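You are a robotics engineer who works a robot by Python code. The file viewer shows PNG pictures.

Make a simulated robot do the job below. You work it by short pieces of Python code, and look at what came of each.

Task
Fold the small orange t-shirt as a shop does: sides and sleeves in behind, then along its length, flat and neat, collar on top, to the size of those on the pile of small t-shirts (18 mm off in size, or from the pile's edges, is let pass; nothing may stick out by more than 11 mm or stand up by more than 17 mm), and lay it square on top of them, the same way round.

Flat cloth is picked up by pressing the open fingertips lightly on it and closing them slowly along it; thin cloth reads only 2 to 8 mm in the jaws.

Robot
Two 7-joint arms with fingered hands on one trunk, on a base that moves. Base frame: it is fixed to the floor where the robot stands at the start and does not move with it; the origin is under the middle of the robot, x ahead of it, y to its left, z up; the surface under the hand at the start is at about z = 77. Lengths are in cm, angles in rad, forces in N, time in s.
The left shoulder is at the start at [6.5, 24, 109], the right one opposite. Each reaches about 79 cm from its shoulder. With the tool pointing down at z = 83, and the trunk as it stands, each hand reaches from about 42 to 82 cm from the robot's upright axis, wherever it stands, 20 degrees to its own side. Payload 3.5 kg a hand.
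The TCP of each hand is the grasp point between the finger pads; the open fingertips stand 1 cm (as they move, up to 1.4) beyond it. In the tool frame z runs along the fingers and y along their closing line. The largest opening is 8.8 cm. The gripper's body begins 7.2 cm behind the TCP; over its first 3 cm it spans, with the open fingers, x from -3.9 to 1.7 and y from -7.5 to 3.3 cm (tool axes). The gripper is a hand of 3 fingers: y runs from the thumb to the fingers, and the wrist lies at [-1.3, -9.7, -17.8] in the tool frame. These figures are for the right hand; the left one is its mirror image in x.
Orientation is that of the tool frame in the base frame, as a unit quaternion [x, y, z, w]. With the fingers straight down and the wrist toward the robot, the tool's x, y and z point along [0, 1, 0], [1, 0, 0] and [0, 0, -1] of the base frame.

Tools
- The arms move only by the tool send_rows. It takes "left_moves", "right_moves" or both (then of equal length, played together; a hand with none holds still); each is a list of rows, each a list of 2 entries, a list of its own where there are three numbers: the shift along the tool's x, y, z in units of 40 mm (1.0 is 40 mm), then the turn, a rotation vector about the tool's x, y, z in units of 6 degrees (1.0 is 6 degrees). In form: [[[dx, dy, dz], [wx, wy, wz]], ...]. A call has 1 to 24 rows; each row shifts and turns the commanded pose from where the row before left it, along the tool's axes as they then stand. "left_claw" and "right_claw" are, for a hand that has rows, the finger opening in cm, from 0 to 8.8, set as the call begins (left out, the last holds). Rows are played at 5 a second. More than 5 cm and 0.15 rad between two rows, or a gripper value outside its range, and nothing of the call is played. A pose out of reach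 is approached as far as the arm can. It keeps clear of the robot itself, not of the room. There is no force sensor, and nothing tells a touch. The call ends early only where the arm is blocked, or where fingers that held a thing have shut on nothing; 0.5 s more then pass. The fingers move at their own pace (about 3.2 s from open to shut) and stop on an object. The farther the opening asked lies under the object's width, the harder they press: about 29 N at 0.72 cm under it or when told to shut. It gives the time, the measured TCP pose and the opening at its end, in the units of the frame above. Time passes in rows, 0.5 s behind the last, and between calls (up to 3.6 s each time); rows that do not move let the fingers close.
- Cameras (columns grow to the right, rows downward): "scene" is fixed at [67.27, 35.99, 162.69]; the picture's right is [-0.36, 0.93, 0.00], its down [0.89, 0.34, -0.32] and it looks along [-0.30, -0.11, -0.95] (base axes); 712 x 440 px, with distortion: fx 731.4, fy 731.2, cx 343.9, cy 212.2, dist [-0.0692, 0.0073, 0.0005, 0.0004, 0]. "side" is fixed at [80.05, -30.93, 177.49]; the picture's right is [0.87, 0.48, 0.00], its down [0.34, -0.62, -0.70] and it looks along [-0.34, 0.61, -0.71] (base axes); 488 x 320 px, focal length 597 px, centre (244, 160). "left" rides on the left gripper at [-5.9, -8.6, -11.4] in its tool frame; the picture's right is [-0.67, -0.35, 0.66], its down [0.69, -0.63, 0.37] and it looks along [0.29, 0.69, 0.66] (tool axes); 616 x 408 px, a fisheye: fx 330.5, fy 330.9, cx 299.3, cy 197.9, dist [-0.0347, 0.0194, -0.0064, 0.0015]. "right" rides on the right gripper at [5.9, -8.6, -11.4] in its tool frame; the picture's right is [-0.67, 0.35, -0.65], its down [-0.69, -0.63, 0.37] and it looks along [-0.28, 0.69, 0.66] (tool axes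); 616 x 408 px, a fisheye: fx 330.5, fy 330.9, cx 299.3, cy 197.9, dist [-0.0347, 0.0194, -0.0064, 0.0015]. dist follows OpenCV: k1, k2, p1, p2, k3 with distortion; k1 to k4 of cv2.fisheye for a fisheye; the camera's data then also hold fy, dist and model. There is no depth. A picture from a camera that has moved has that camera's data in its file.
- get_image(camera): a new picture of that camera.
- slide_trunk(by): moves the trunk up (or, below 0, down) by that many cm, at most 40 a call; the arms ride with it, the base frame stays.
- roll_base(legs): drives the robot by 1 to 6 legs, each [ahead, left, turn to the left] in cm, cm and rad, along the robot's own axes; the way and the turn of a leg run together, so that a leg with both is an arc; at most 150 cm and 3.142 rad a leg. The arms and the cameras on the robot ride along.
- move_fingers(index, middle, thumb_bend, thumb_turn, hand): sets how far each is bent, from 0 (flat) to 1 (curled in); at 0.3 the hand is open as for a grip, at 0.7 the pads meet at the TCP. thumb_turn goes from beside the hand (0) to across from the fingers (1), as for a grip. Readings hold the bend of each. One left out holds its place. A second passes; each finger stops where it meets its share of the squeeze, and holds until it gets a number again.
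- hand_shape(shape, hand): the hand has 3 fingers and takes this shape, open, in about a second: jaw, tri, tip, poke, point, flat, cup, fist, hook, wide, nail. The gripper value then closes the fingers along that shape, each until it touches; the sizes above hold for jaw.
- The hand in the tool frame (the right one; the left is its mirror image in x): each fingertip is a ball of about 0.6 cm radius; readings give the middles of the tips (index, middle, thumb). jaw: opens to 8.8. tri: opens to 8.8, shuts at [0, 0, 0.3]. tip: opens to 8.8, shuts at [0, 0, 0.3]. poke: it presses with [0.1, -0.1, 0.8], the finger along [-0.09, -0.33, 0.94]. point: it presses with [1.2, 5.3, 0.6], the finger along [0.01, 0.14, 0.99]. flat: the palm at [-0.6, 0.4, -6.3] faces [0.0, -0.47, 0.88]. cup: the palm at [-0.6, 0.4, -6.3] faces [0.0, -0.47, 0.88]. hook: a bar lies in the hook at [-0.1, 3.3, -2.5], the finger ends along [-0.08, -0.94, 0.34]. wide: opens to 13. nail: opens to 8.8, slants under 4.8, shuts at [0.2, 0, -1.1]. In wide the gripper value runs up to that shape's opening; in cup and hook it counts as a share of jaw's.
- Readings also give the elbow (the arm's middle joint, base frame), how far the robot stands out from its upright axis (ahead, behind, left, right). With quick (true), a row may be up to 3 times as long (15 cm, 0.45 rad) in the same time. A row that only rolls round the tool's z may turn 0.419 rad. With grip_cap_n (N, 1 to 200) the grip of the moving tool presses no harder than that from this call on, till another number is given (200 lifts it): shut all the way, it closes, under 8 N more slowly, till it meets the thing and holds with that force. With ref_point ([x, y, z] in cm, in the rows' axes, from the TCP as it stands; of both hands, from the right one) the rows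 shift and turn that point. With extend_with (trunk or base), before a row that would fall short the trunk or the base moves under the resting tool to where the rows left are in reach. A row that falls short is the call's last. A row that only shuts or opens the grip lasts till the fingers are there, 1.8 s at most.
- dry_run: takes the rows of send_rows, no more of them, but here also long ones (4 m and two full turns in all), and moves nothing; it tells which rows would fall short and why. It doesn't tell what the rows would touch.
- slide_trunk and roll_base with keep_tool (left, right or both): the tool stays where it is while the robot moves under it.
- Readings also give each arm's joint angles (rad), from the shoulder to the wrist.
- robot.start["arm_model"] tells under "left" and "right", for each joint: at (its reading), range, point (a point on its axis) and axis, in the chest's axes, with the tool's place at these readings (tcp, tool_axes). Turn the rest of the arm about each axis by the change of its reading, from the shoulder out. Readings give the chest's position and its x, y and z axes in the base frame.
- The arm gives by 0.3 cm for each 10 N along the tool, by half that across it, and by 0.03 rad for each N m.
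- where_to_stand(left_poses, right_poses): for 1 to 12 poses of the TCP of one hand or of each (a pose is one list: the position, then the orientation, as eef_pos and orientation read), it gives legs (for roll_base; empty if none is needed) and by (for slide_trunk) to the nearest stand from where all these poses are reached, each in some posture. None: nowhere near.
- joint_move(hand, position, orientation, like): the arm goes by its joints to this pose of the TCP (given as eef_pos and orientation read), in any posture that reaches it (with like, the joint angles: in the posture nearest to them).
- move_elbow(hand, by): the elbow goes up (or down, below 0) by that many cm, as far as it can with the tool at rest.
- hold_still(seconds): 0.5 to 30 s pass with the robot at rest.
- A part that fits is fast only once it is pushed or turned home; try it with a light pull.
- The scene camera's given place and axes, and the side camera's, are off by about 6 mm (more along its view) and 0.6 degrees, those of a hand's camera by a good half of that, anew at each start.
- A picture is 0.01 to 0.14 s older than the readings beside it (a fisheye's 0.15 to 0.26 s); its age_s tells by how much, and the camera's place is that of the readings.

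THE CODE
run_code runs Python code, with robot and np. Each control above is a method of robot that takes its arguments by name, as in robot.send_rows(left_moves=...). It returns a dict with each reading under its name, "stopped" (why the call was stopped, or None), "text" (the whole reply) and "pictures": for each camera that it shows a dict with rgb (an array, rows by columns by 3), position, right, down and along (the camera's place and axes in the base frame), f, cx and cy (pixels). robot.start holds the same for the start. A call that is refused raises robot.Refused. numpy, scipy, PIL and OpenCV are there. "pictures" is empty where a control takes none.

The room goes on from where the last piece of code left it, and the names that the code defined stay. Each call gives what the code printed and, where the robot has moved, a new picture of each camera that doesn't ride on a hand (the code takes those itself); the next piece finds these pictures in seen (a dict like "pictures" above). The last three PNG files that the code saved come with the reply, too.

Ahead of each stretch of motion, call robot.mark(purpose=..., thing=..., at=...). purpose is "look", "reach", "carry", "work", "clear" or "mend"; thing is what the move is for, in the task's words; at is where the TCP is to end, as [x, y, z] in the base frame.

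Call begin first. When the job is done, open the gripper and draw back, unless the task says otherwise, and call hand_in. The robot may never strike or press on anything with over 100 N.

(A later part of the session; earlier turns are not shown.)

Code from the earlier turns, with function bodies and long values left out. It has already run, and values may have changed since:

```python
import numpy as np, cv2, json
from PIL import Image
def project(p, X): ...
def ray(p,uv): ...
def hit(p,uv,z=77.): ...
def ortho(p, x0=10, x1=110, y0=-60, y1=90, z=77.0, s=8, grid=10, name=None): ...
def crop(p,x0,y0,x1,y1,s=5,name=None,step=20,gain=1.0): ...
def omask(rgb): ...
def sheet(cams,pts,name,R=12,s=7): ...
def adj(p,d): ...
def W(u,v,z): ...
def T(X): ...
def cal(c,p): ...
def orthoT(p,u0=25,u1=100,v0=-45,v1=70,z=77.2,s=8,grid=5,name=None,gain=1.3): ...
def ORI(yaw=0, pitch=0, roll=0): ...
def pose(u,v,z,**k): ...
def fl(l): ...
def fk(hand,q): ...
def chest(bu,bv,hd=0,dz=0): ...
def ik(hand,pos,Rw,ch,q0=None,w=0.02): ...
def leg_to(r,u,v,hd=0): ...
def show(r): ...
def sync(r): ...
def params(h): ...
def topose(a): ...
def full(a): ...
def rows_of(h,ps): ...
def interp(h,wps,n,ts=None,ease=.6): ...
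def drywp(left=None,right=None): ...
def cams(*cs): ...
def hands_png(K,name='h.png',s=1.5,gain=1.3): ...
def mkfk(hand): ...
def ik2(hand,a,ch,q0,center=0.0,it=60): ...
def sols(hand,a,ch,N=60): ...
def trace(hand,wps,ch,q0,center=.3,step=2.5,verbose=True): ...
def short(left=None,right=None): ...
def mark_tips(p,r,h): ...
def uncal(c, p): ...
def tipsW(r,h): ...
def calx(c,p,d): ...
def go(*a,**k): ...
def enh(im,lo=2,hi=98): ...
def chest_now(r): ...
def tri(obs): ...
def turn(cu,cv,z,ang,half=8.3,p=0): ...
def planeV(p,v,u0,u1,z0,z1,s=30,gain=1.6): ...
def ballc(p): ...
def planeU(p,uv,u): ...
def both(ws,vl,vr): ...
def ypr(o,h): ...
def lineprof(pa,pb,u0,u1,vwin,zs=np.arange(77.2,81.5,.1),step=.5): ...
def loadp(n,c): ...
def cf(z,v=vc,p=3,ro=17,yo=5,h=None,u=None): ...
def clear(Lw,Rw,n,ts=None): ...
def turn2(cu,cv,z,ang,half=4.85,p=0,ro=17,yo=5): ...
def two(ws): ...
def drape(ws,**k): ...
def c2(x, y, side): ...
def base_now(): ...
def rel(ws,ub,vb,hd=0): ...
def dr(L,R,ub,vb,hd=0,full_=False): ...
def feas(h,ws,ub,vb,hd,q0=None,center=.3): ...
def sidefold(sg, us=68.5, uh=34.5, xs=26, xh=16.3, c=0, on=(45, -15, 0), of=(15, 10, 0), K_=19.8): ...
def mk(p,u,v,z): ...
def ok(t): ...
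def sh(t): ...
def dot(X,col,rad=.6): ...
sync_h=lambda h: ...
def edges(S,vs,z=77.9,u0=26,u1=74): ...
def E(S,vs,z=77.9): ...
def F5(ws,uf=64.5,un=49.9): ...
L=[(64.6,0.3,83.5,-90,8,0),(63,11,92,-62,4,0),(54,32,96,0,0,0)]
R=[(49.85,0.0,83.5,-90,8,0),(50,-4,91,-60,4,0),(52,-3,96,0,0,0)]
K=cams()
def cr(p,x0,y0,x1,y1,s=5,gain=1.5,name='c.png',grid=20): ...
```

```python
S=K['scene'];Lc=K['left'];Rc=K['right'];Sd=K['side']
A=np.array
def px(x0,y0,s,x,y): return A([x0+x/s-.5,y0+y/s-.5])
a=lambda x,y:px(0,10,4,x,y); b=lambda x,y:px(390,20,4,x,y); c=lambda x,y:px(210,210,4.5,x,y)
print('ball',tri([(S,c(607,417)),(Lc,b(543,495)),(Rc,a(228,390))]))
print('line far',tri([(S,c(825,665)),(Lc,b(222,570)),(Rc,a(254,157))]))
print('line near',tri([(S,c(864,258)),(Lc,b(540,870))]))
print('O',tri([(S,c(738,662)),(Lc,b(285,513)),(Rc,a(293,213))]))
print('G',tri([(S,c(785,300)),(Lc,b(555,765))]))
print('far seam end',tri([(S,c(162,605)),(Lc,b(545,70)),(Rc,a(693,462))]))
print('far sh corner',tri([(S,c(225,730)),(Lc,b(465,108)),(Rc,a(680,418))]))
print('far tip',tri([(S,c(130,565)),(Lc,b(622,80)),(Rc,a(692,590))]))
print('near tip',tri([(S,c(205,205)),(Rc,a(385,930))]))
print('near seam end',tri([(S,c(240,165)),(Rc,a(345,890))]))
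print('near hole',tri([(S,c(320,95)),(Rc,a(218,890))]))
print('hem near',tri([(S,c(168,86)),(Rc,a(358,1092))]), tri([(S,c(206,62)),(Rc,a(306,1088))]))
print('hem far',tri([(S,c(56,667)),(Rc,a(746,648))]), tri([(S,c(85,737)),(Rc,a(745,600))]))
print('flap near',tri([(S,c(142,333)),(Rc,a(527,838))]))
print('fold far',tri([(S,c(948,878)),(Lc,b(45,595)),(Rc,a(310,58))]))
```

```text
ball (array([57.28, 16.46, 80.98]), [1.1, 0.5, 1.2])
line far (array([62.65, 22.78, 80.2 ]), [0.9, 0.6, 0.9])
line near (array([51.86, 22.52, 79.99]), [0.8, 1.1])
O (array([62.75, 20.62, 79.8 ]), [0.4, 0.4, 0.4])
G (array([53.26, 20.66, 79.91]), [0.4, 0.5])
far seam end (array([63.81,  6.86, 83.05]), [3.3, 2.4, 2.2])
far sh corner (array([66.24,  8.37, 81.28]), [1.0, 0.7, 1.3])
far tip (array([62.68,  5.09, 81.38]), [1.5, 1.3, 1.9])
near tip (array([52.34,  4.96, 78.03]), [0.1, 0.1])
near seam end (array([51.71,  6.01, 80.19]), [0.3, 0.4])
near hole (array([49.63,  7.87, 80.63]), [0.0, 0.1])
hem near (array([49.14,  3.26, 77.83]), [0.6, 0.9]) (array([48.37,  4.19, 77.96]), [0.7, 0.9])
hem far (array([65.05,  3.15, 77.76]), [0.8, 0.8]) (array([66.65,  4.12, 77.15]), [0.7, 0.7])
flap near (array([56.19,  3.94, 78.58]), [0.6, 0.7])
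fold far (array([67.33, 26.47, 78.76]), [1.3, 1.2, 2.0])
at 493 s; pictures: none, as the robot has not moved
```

```python
R1=[(56,12,91,0,0,0),(57.4,21,84,0,0,0),(57.4,21,80.8,0,0,0)]
R2=[(57.4,19,79.8,0,0,0),(57.4,2,79.7,0,0,0),(57.4,-1,82,0,0,0)]
print(short(None,R1+R2))
```

```text
every row is in reach
at 493 s; pictures: scene, side
```

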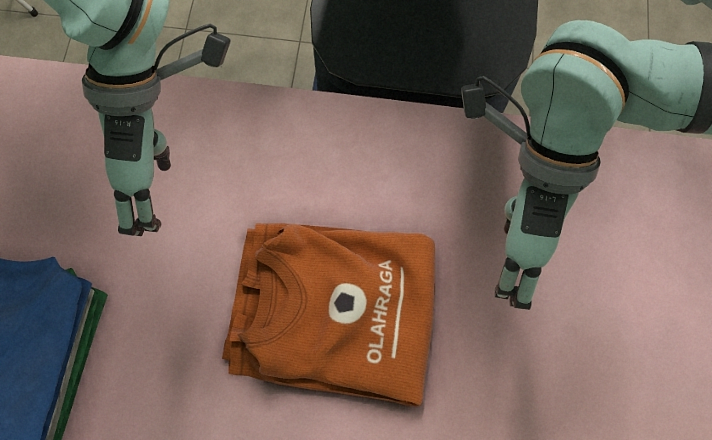

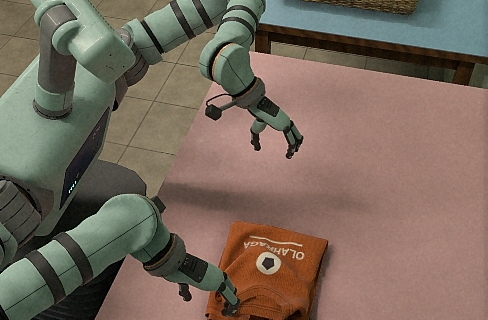

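```python
mk('reach',57.4,20.5,80.2)
go(None,[(55.5,10,91,0,0,0),(57.4,20.5,84.5,0,0,0),(57.4,20.5,80.2,0,0,0)],n=14,right_claw=8.8)
mk('work',57.4,12,79.75)
go(None,[(57.4,19,79.75,0,0,0),(57.4,12,79.75,0,0,0)],n=8,ease=.3)
K=cams()
hands_png(K,'h.png')
orthoT(K['scene'],40,76,-8,34,z=78.6,s=18,grid=2,name='o.png');
```

```text
t 496.9 stopped None
left [53.94 32.07 95.95] ypr [-0.2  0.3 -0. ] open 4.96 bend [0.47, 0.47, 0.48, 1.0] 
    tips [[57.06, 31.56, 95.68], [56.98, 33.01, 95.69], [50.69, 32.06, 95.69]] 
    q [2.14, 1.178, -1.281, 2.196, 1.946, -1.85, 2.1] elb [ 39.1  61.7 112.8]
right [57.4  20.4  80.24] ypr [0.1 0.  0.3] open 8.6 bend [0.3, 0.3, 0.33, 0.97] 
    tips [[62.43, 20.9, 80.11], [62.31, 19.51, 79.82], [52.4, 20.3, 80.15]] 
    q [2.215, 0.737, -1.838, 1.983, -2.459, 1.381, -1.627] elb [ 44.6  -6.3 111.8]
base [ 3.2 21.5] -0.4 chest z 100.53
  err right [-0.   -0.1   0.04]
t 499.1 stopped None
left [53.93 32.04 95.96] ypr [-0.2  0.3 -0. ] open 4.96 bend [0.47, 0.47, 0.48, 1.0] 
    tips [[57.05, 31.53, 95.69], [56.97, 32.97, 95.7], [50.68, 32.03, 95.7]] 
    q [2.14, 1.178, -1.281, 2.196, 1.946, -1.85, 2.1] elb [ 39.1  61.7 112.8]
right [57.38 11.8  79.73] ypr [ 0.1 -0.   0.4] open 8.56 bend [0.3, 0.3, 0.33, 0.97] 
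    tips [[62.41, 12.29, 79.59], [62.39, 10.85, 79.45], [52.38, 11.7, 79.64]] 
    q [2.187, 1.007, -1.915, 2.147, -2.538, 1.292, -1.658] elb [ 42.  -14.1 111.9]
base [ 3.2 21.5] -0.4 chest z 100.53
  err right [-0.02 -0.2  -0.02]
at 500 s; pictures: scene, side, h.png, o.png
```

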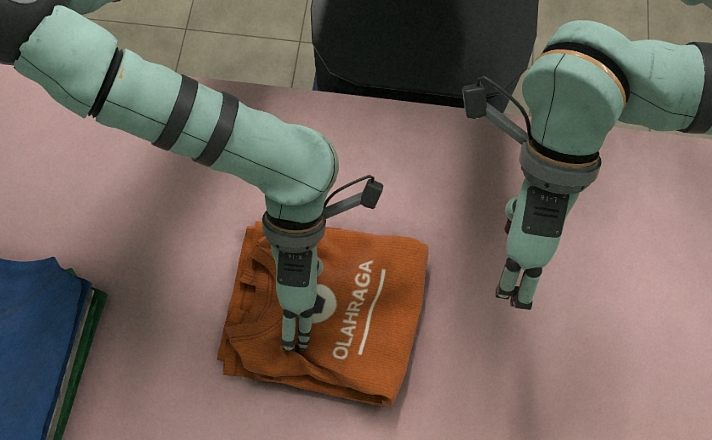

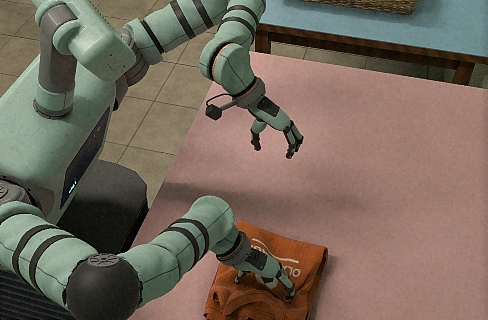

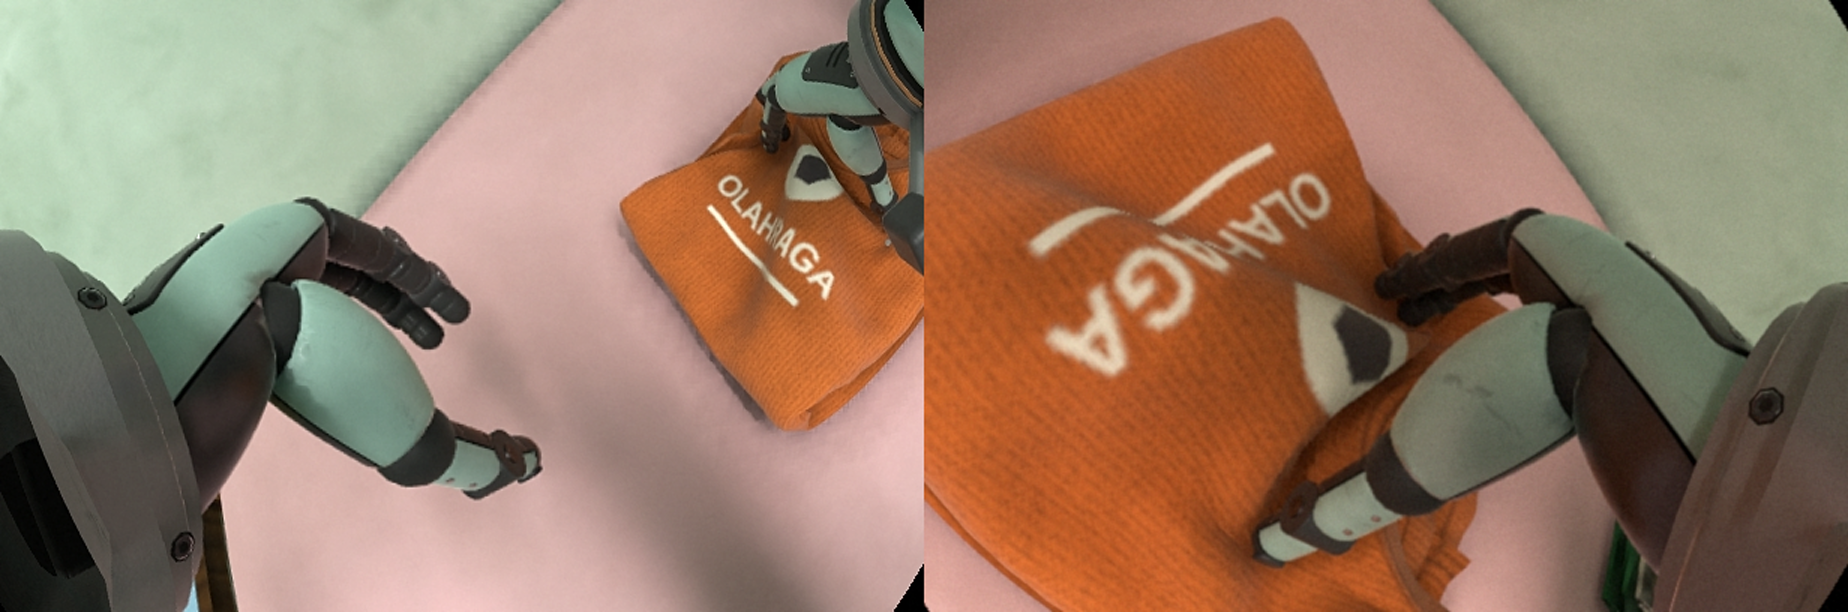

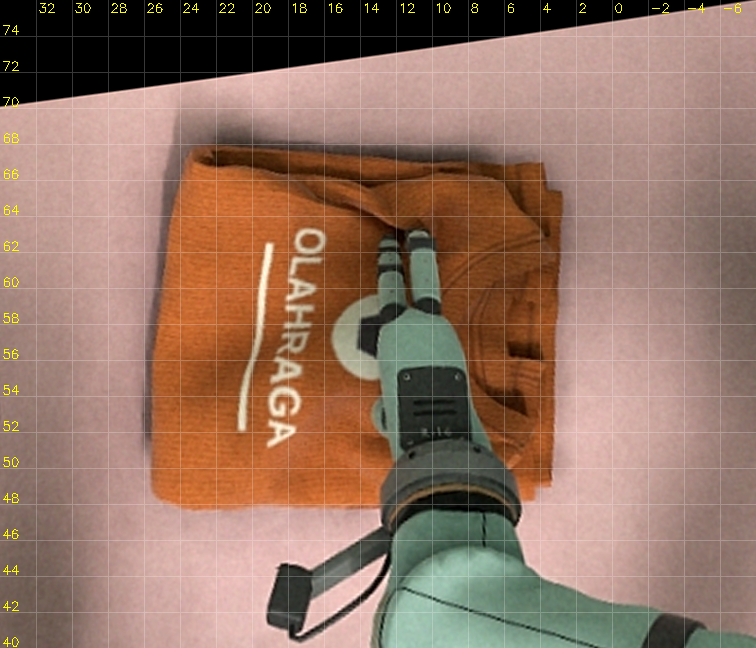

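```python
mk('mend',57.4,17.5,79.75)
go(None,[(57.4,17.5,79.75,0,0,0)],n=7,ease=.3)
K=cams()
hands_png(K,'h.png')
orthoT(K['scene'],40,76,-8,34,z=78.6,s=18,grid=2,name='o.png');
```

```text
t 502.7 stopped None
left [53.94 32.06 95.96] ypr [-0.3  0.3 -0. ] open 4.96 bend [0.47, 0.47, 0.48, 1.0] 
    tips [[57.05, 31.55, 95.69], [56.98, 32.99, 95.7], [50.69, 32.06, 95.7]] 
    q [2.14, 1.178, -1.281, 2.196, 1.946, -1.85, 2.1] elb [ 39.1  61.7 112.8]
right [57.38 17.36 79.77] ypr [0.1 0.  0.3] open 8.6 bend [0.3, 0.3, 0.3, 0.97] 
    tips [[62.41, 17.85, 79.64], [62.4, 16.54, 79.4], [52.38, 17.25, 79.68]] 
    q [2.199, 0.827, -1.866, 2.049, -2.498, 1.356, -1.627] elb [ 44.   -9.  111.7]
base [ 3.2 21.5] -0.4 chest z 100.53
  err right [-0.02 -0.14  0.02]
at 503 s; pictures: scene, side, h.png, o.png
```

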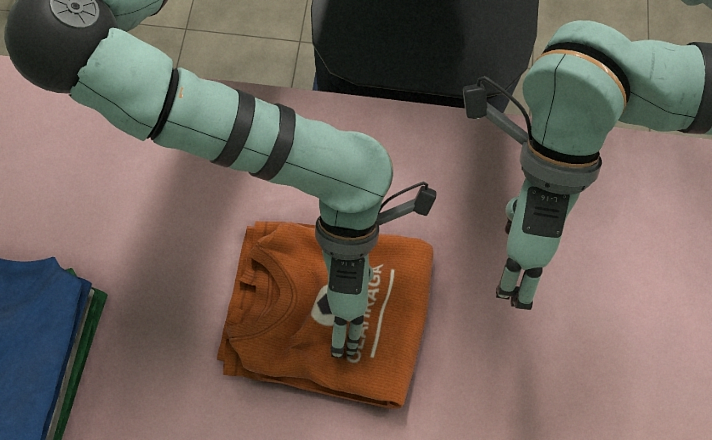

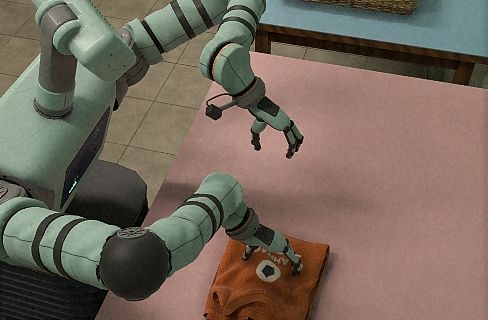

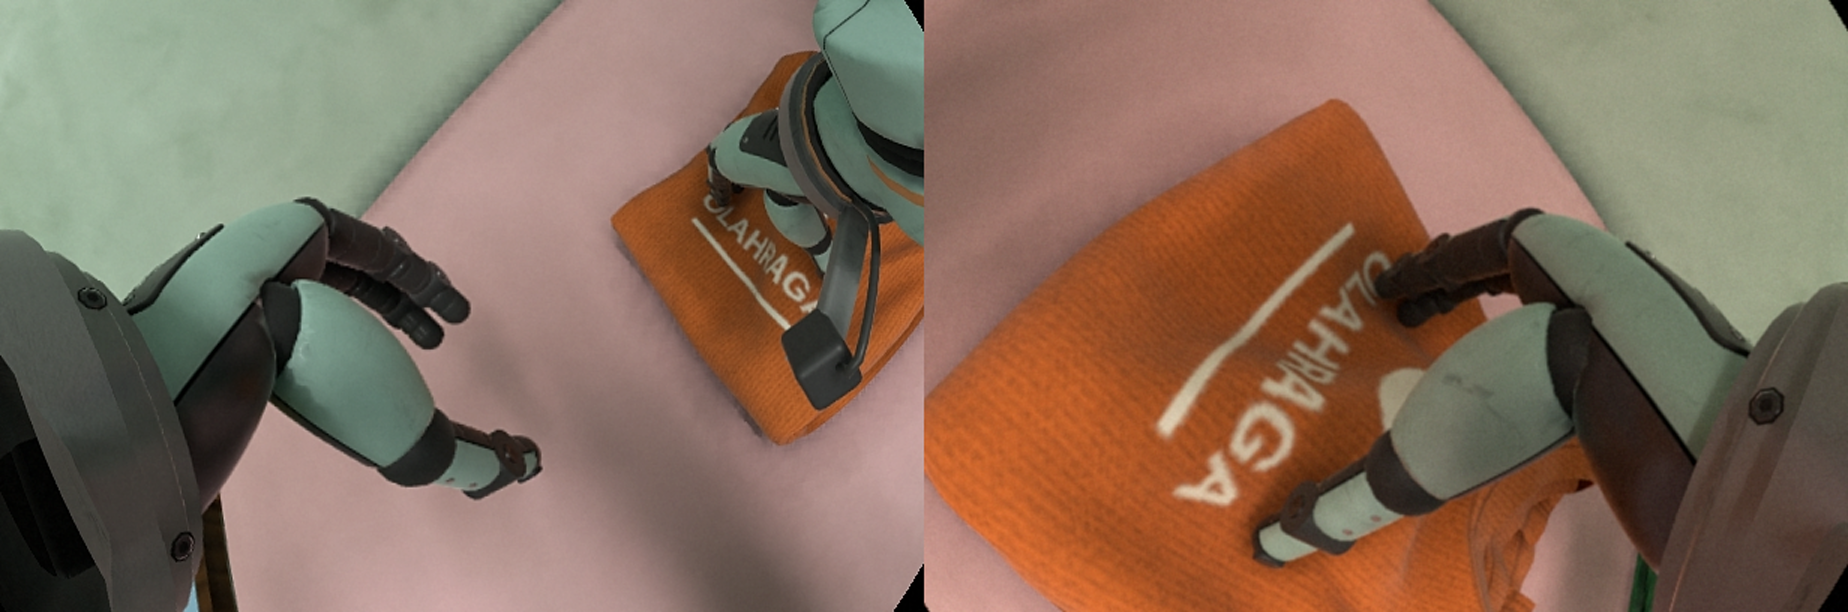

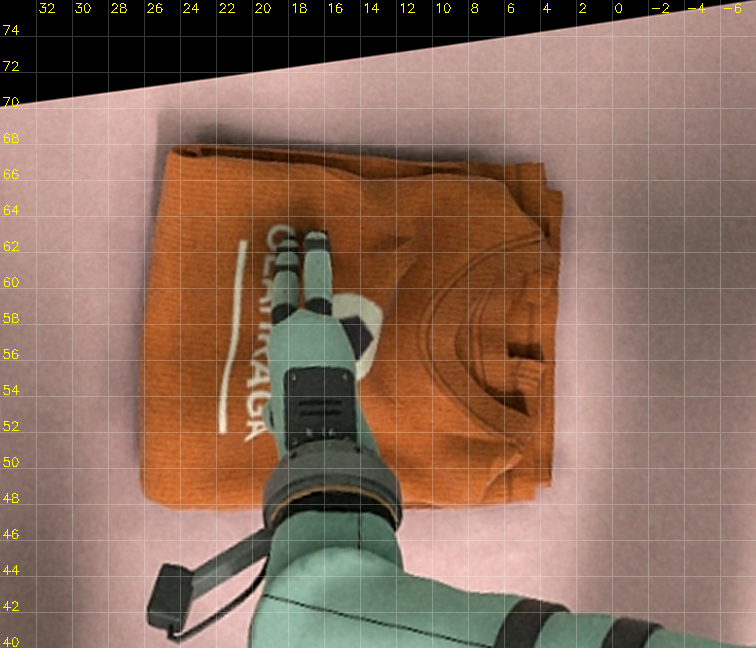

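```python
mk('mend',57.4,23,79.45)
go(None,[(57.4,18.5,79.5,0,0,0),(57.4,23,79.45,0,0,0)],n=7,ease=.3)
K=cams()
hands_png(K,'h.png')
orthoT(K['scene'],40,76,-8,34,z=78.6,s=18,grid=2,name='o.png');
```

```text
t 504.5 stopped None
left [53.94 32.07 95.96] ypr [-0.3  0.3 -0. ] open 4.96 bend [0.47, 0.47, 0.48, 1.0] 
    tips [[57.06, 31.56, 95.69], [56.98, 33.0, 95.7], [50.69, 32.07, 95.7]] 
    q [2.14, 1.178, -1.281, 2.196, 1.946, -1.85, 2.1] elb [ 39.1  61.7 112.8]
right [57.4  22.87 79.48] ypr [0.1 0.  0.3] open 8.6 bend [0.3, 0.3, 0.3, 0.97] 
    tips [[62.42, 23.37, 79.35], [62.42, 22.06, 79.11], [52.4, 22.77, 79.39]] 
    q [2.204, 0.651, -1.826, 1.916, -2.457, 1.396, -1.616] elb [ 45.1  -3.8 111.1]
base [ 3.2 21.5] -0.4 chest z 100.53
  err right [-0.   -0.13  0.03]
at 506 s; pictures: scene, side, h.png, o.png
```

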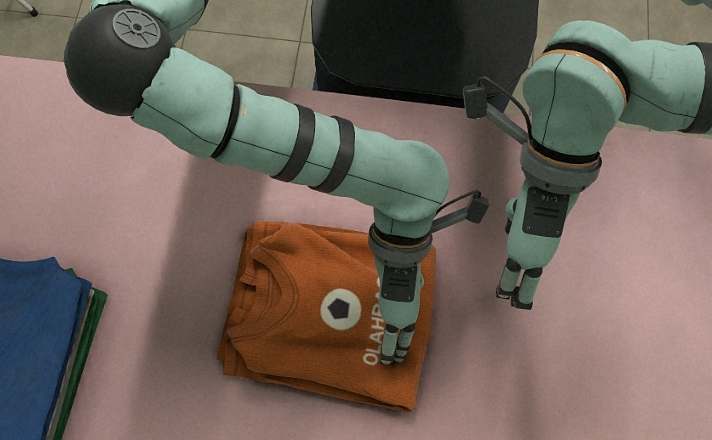

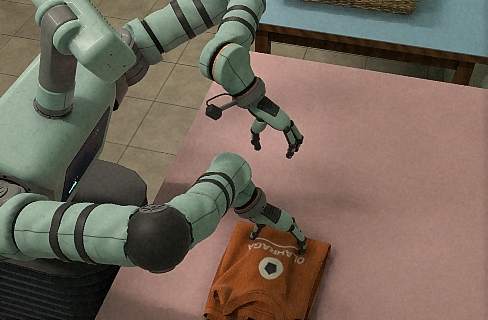

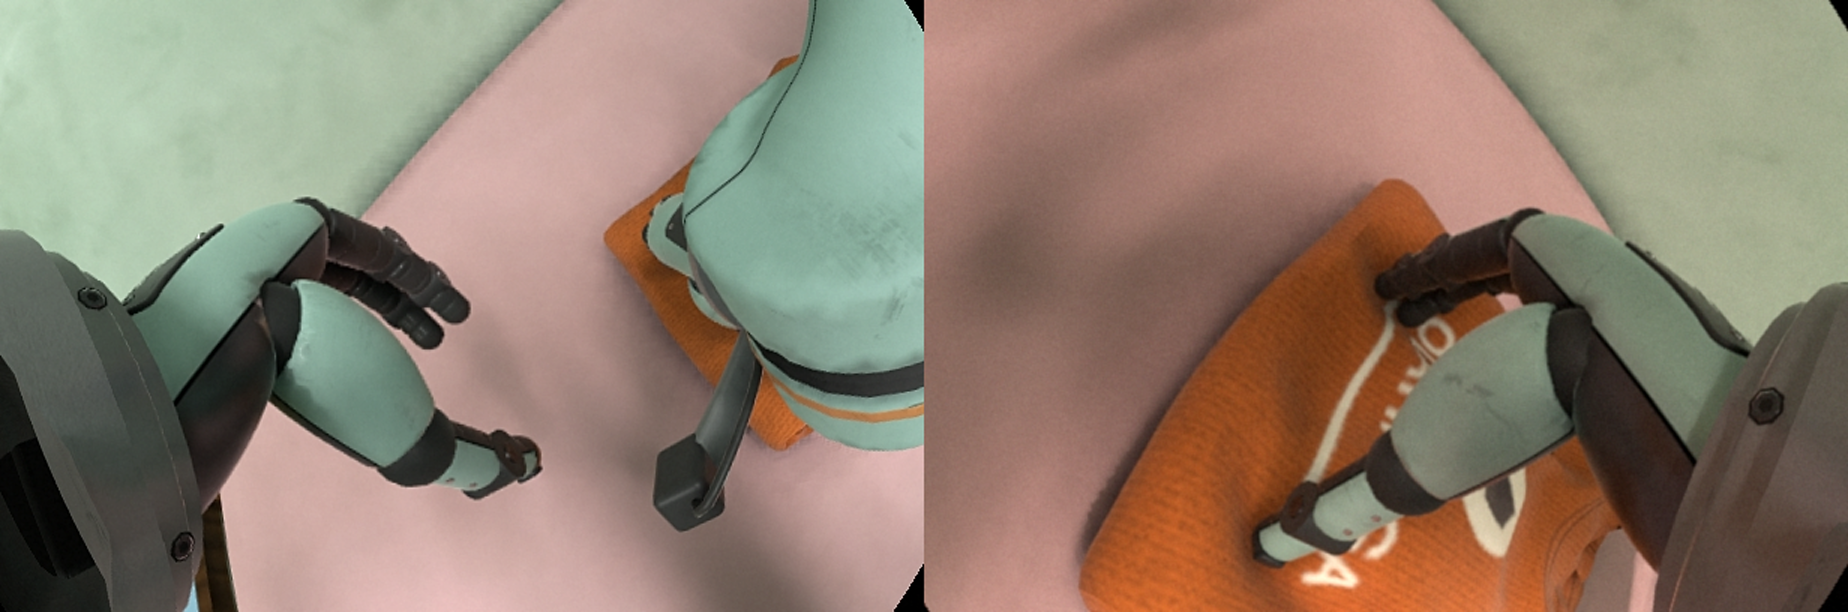

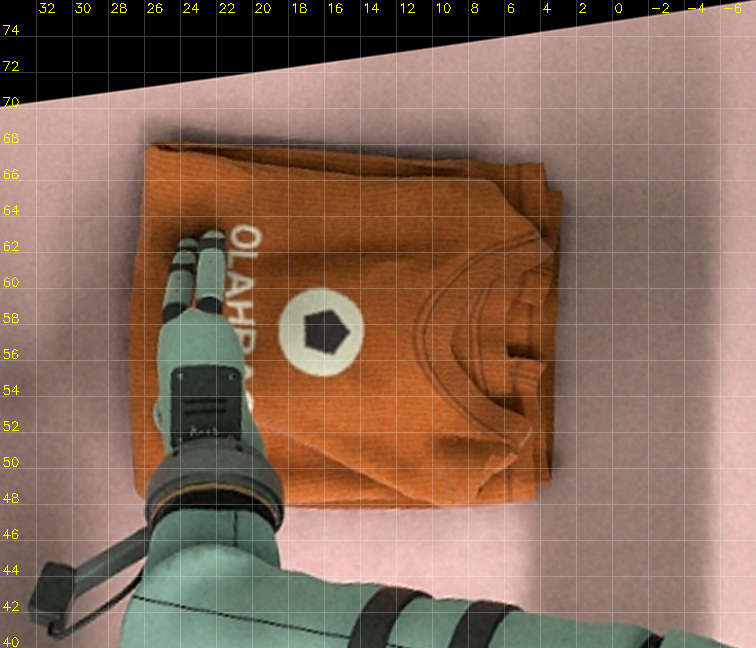

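```python
mk('clear',52,-2,89)
go(None,[(57.4,24.5,81.5,0,0,0),(56,20,88,0,0,0),(52,-2,89,0,0,0)],n=14)
K=cams()
S=K['scene'];Lc=K['left'];Rc=K['right'];Sd=K['side']
cr(K['right'],0,0,300,330,s=3.5,name='a.png');cr(K['left'],390,20,616,320,s=4,name='b.png');cr(K['scene'],210,210,450,420,s=4.5,name='c.png');
```

```text
t 510.1 stopped None
left [53.93 31.97 95.97] ypr [-0.3  0.3  0.1] open 4.96 bend [0.47, 0.47, 0.48, 1.0] 
    tips [[57.05, 31.46, 95.7], [56.98, 32.9, 95.71], [50.69, 31.97, 95.71]] 
    q [2.138, 1.176, -1.281, 2.194, 1.944, -1.85, 2.098] elb [ 39.1  61.7 112.8]
right [51.96 -2.2  88.95] ypr [0.1 0.  0.3] open 8.6 bend [0.3, 0.3, 0.3, 0.97] 
    tips [[56.99, -1.71, 88.82], [56.98, -3.02, 88.58], [46.96, -2.3, 88.86]] 
    q [2.361, 1.681, -1.892, 2.426, -2.3, 1.309, -2.164] elb [ 27.  -27.5 112.7]
base [ 3.2 21.5] -0.4 chest z 100.53
  err right [-0.04 -0.2  -0.05]
at 510 s; pictures: scene, side, a.png, b.png, c.png
```

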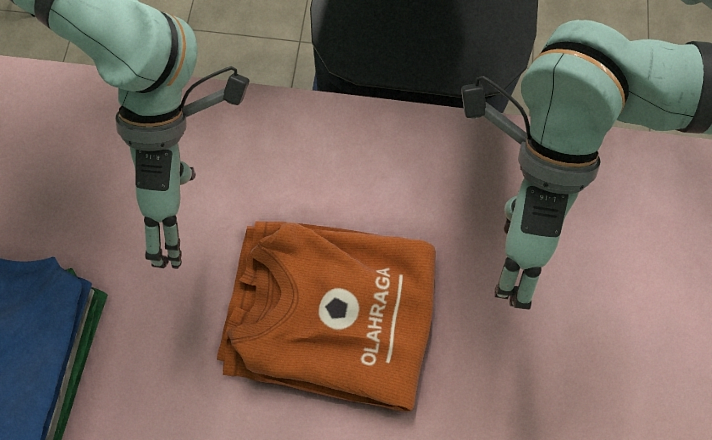

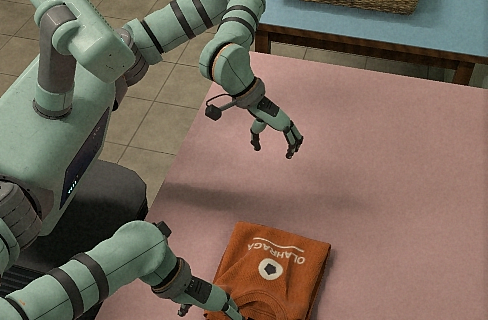

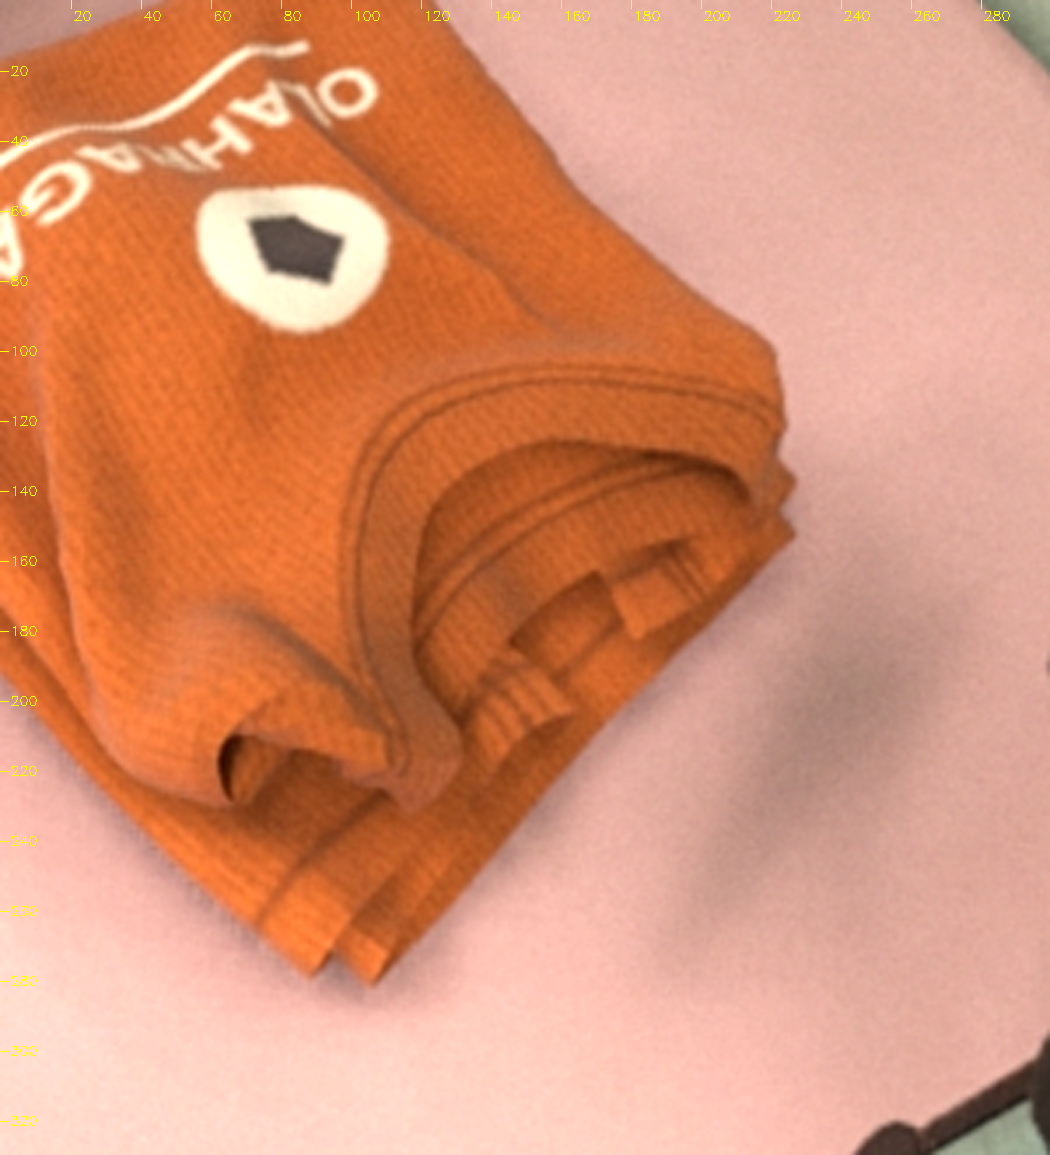

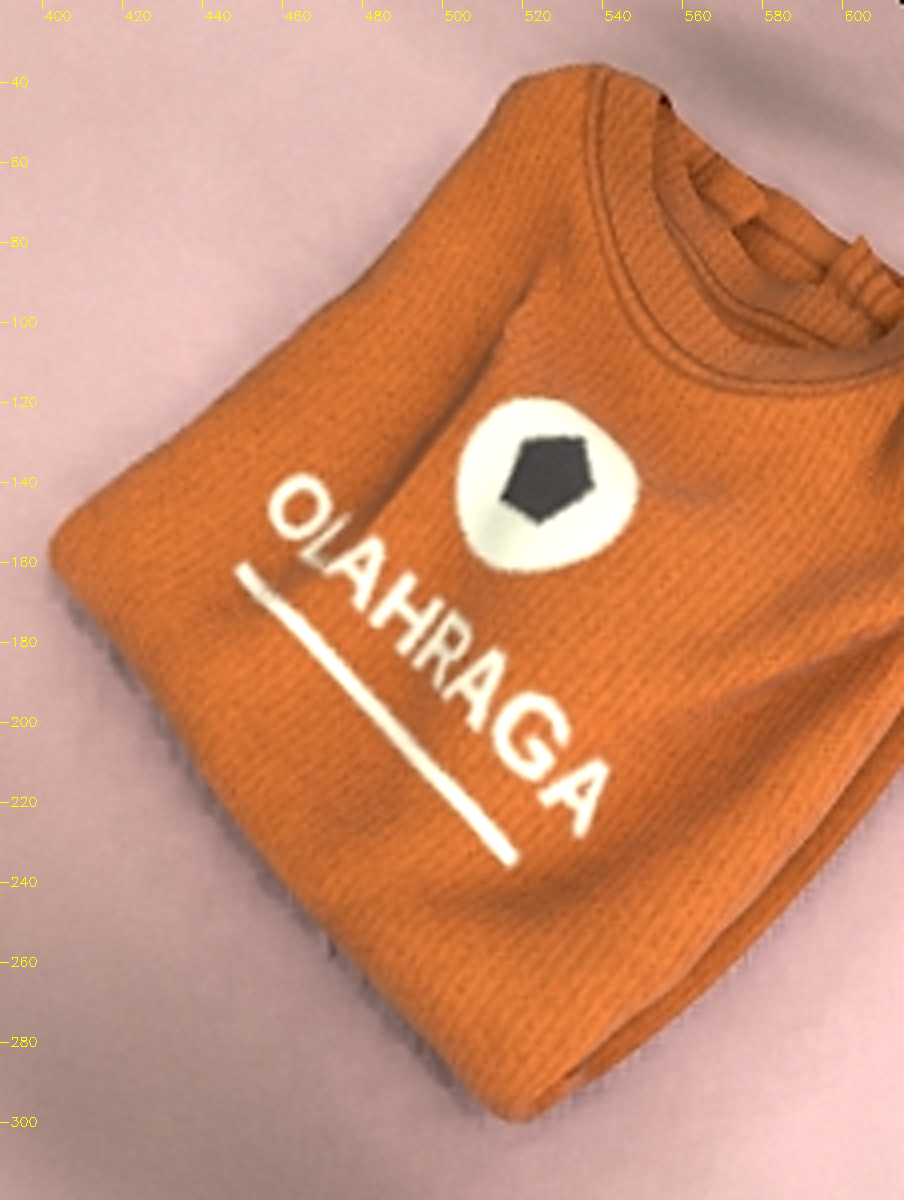

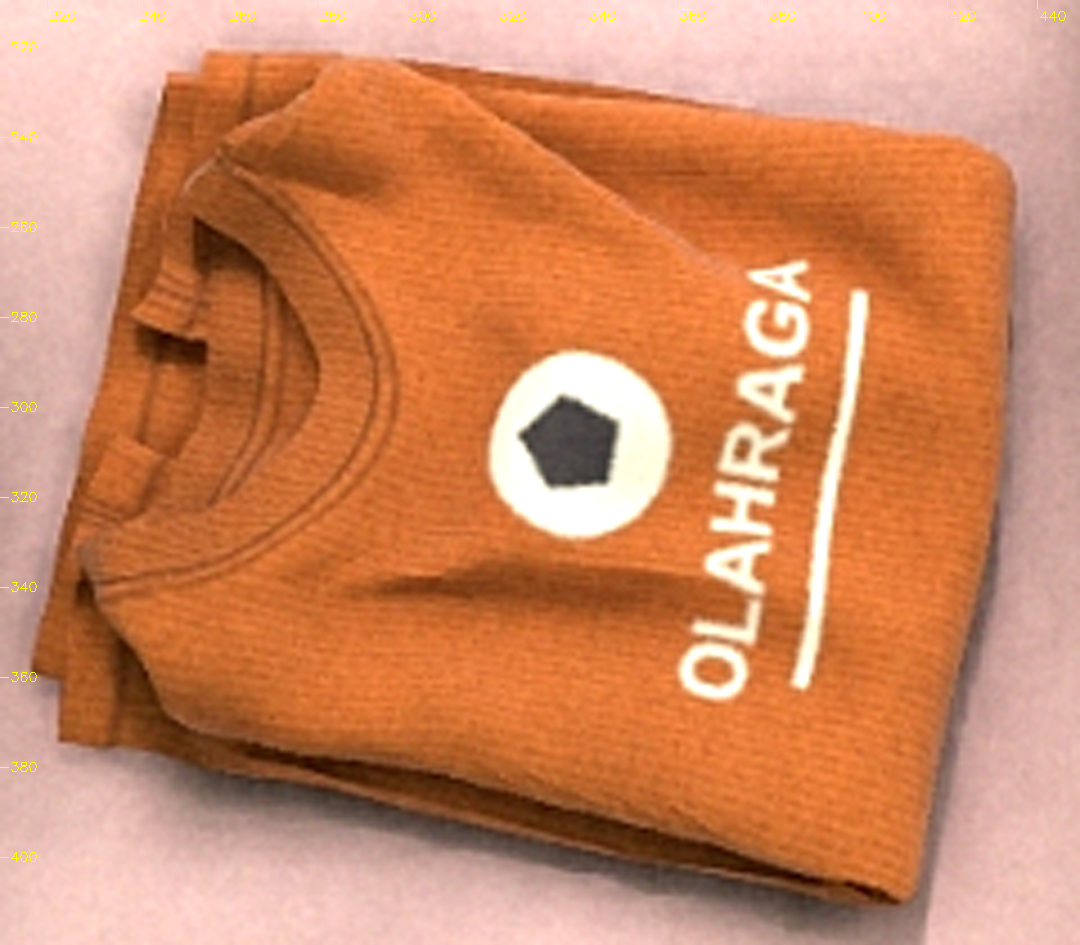

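```python
a=lambda x,y:px(0,0,3.5,x,y)
print('ball',tri([(S,c(572,442)),(Lc,b(548,478)),(Rc,a(295,248))]))
print('line far',tri([(S,c(800,687)),(Lc,b(237,568)),(Rc,a(308,46))]))
print('line near',tri([(S,c(860,292)),(Lc,b(516,864))]))
print('O',tri([(S,c(712,672)),(Lc,b(300,507)),(Rc,a(345,92))]))
print('G',tri([(S,c(777,335)),(Lc,b(535,738)),(Rc,a(55,192))]))
print('far seam end',tri([(S,c(97,598)),(Lc,b(590,65)),(Rc,a(778,408))]))
print('far sh corner',tri([(S,c(170,715)),(Lc,b(515,85)),(Rc,a(772,345))]))
print('far tip',tri([(S,c(78,552)),(Lc,b(665,100)),(Rc,a(757,518))]))
print('near tip',tri([(S,c(183,192)),(Rc,a(408,808))]))
print('near seam end',tri([(S,c(222,147)),(Rc,a(388,770))]))
print('near dome',tri([(S,c(305,95)),(Rc,a(265,695))]))
print('near corner',tri([(S,c(335,58)),(Rc,a(228,800))]))
print('hem near',tri([(S,c(168,73)),(Rc,a(373,984))]), tri([(S,c(206,51)),(Rc,a(314,978))]))
print('hem far',tri([(S,c(32,672)),(Rc,a(795,535))]), tri([(S,c(60,740)),(Rc,a(795,483))]))
print('flap near',tri([(S,c(132,316)),(Rc,a(574,712))]))
print('flap far',tri([(S,c(122,435)),(Rc,a(636,640))]))
orthoT(S,40,76,-8,34,z=79,s=22,grid=2,name='o.png');
```

```text
ball (array([57.86, 15.69, 80.12]), [0.8, 0.8, 1.0])
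line far (array([63.13, 22.31, 79.06]), [0.8, 0.8, 0.9])
line near (array([52.57, 22.63, 79.08]), [0.2, 0.3])
O (array([63.  , 20.06, 79.11]), [0.2, 0.5, 0.4])
G (array([54.13, 20.57, 79.84]), [0.8, 1.2, 0.5])
far seam end (array([63.71,  4.94, 81.57]), [2.9, 1.9, 1.7])
far sh corner (array([66.  ,  6.56, 80.72]), [2.4, 1.8, 0.8])
far tip (array([62.36,  3.63, 79.83]), [0.6, 0.8, 0.7])
near tip (array([52.  ,  4.57, 78.1 ]), [2.2, 3.7])
near seam end (array([51.32,  5.46, 80.33]), [0.4, 0.7])
near dome (array([50.07,  7.64, 81.94]), [0.1, 0.3])
near corner (array([48.62,  7.61, 80.04]), [3.9, 7.3])
hem near (array([48.77,  3.21, 77.83]), [0.5, 0.9]) (array([48.02,  4.15, 77.9 ]), [0.4, 0.8])
hem far (array([65.2 ,  2.54, 77.28]), [0.1, 0.1]) (array([66.79,  3.54, 77.06]), [0.1, 0.2])
flap near (array([55.8 ,  3.63, 78.74]), [0.5, 0.8])
flap far (array([58.81,  3.74, 77.81]), [0.8, 1.2])
at 510 s; pictures: o.png
```

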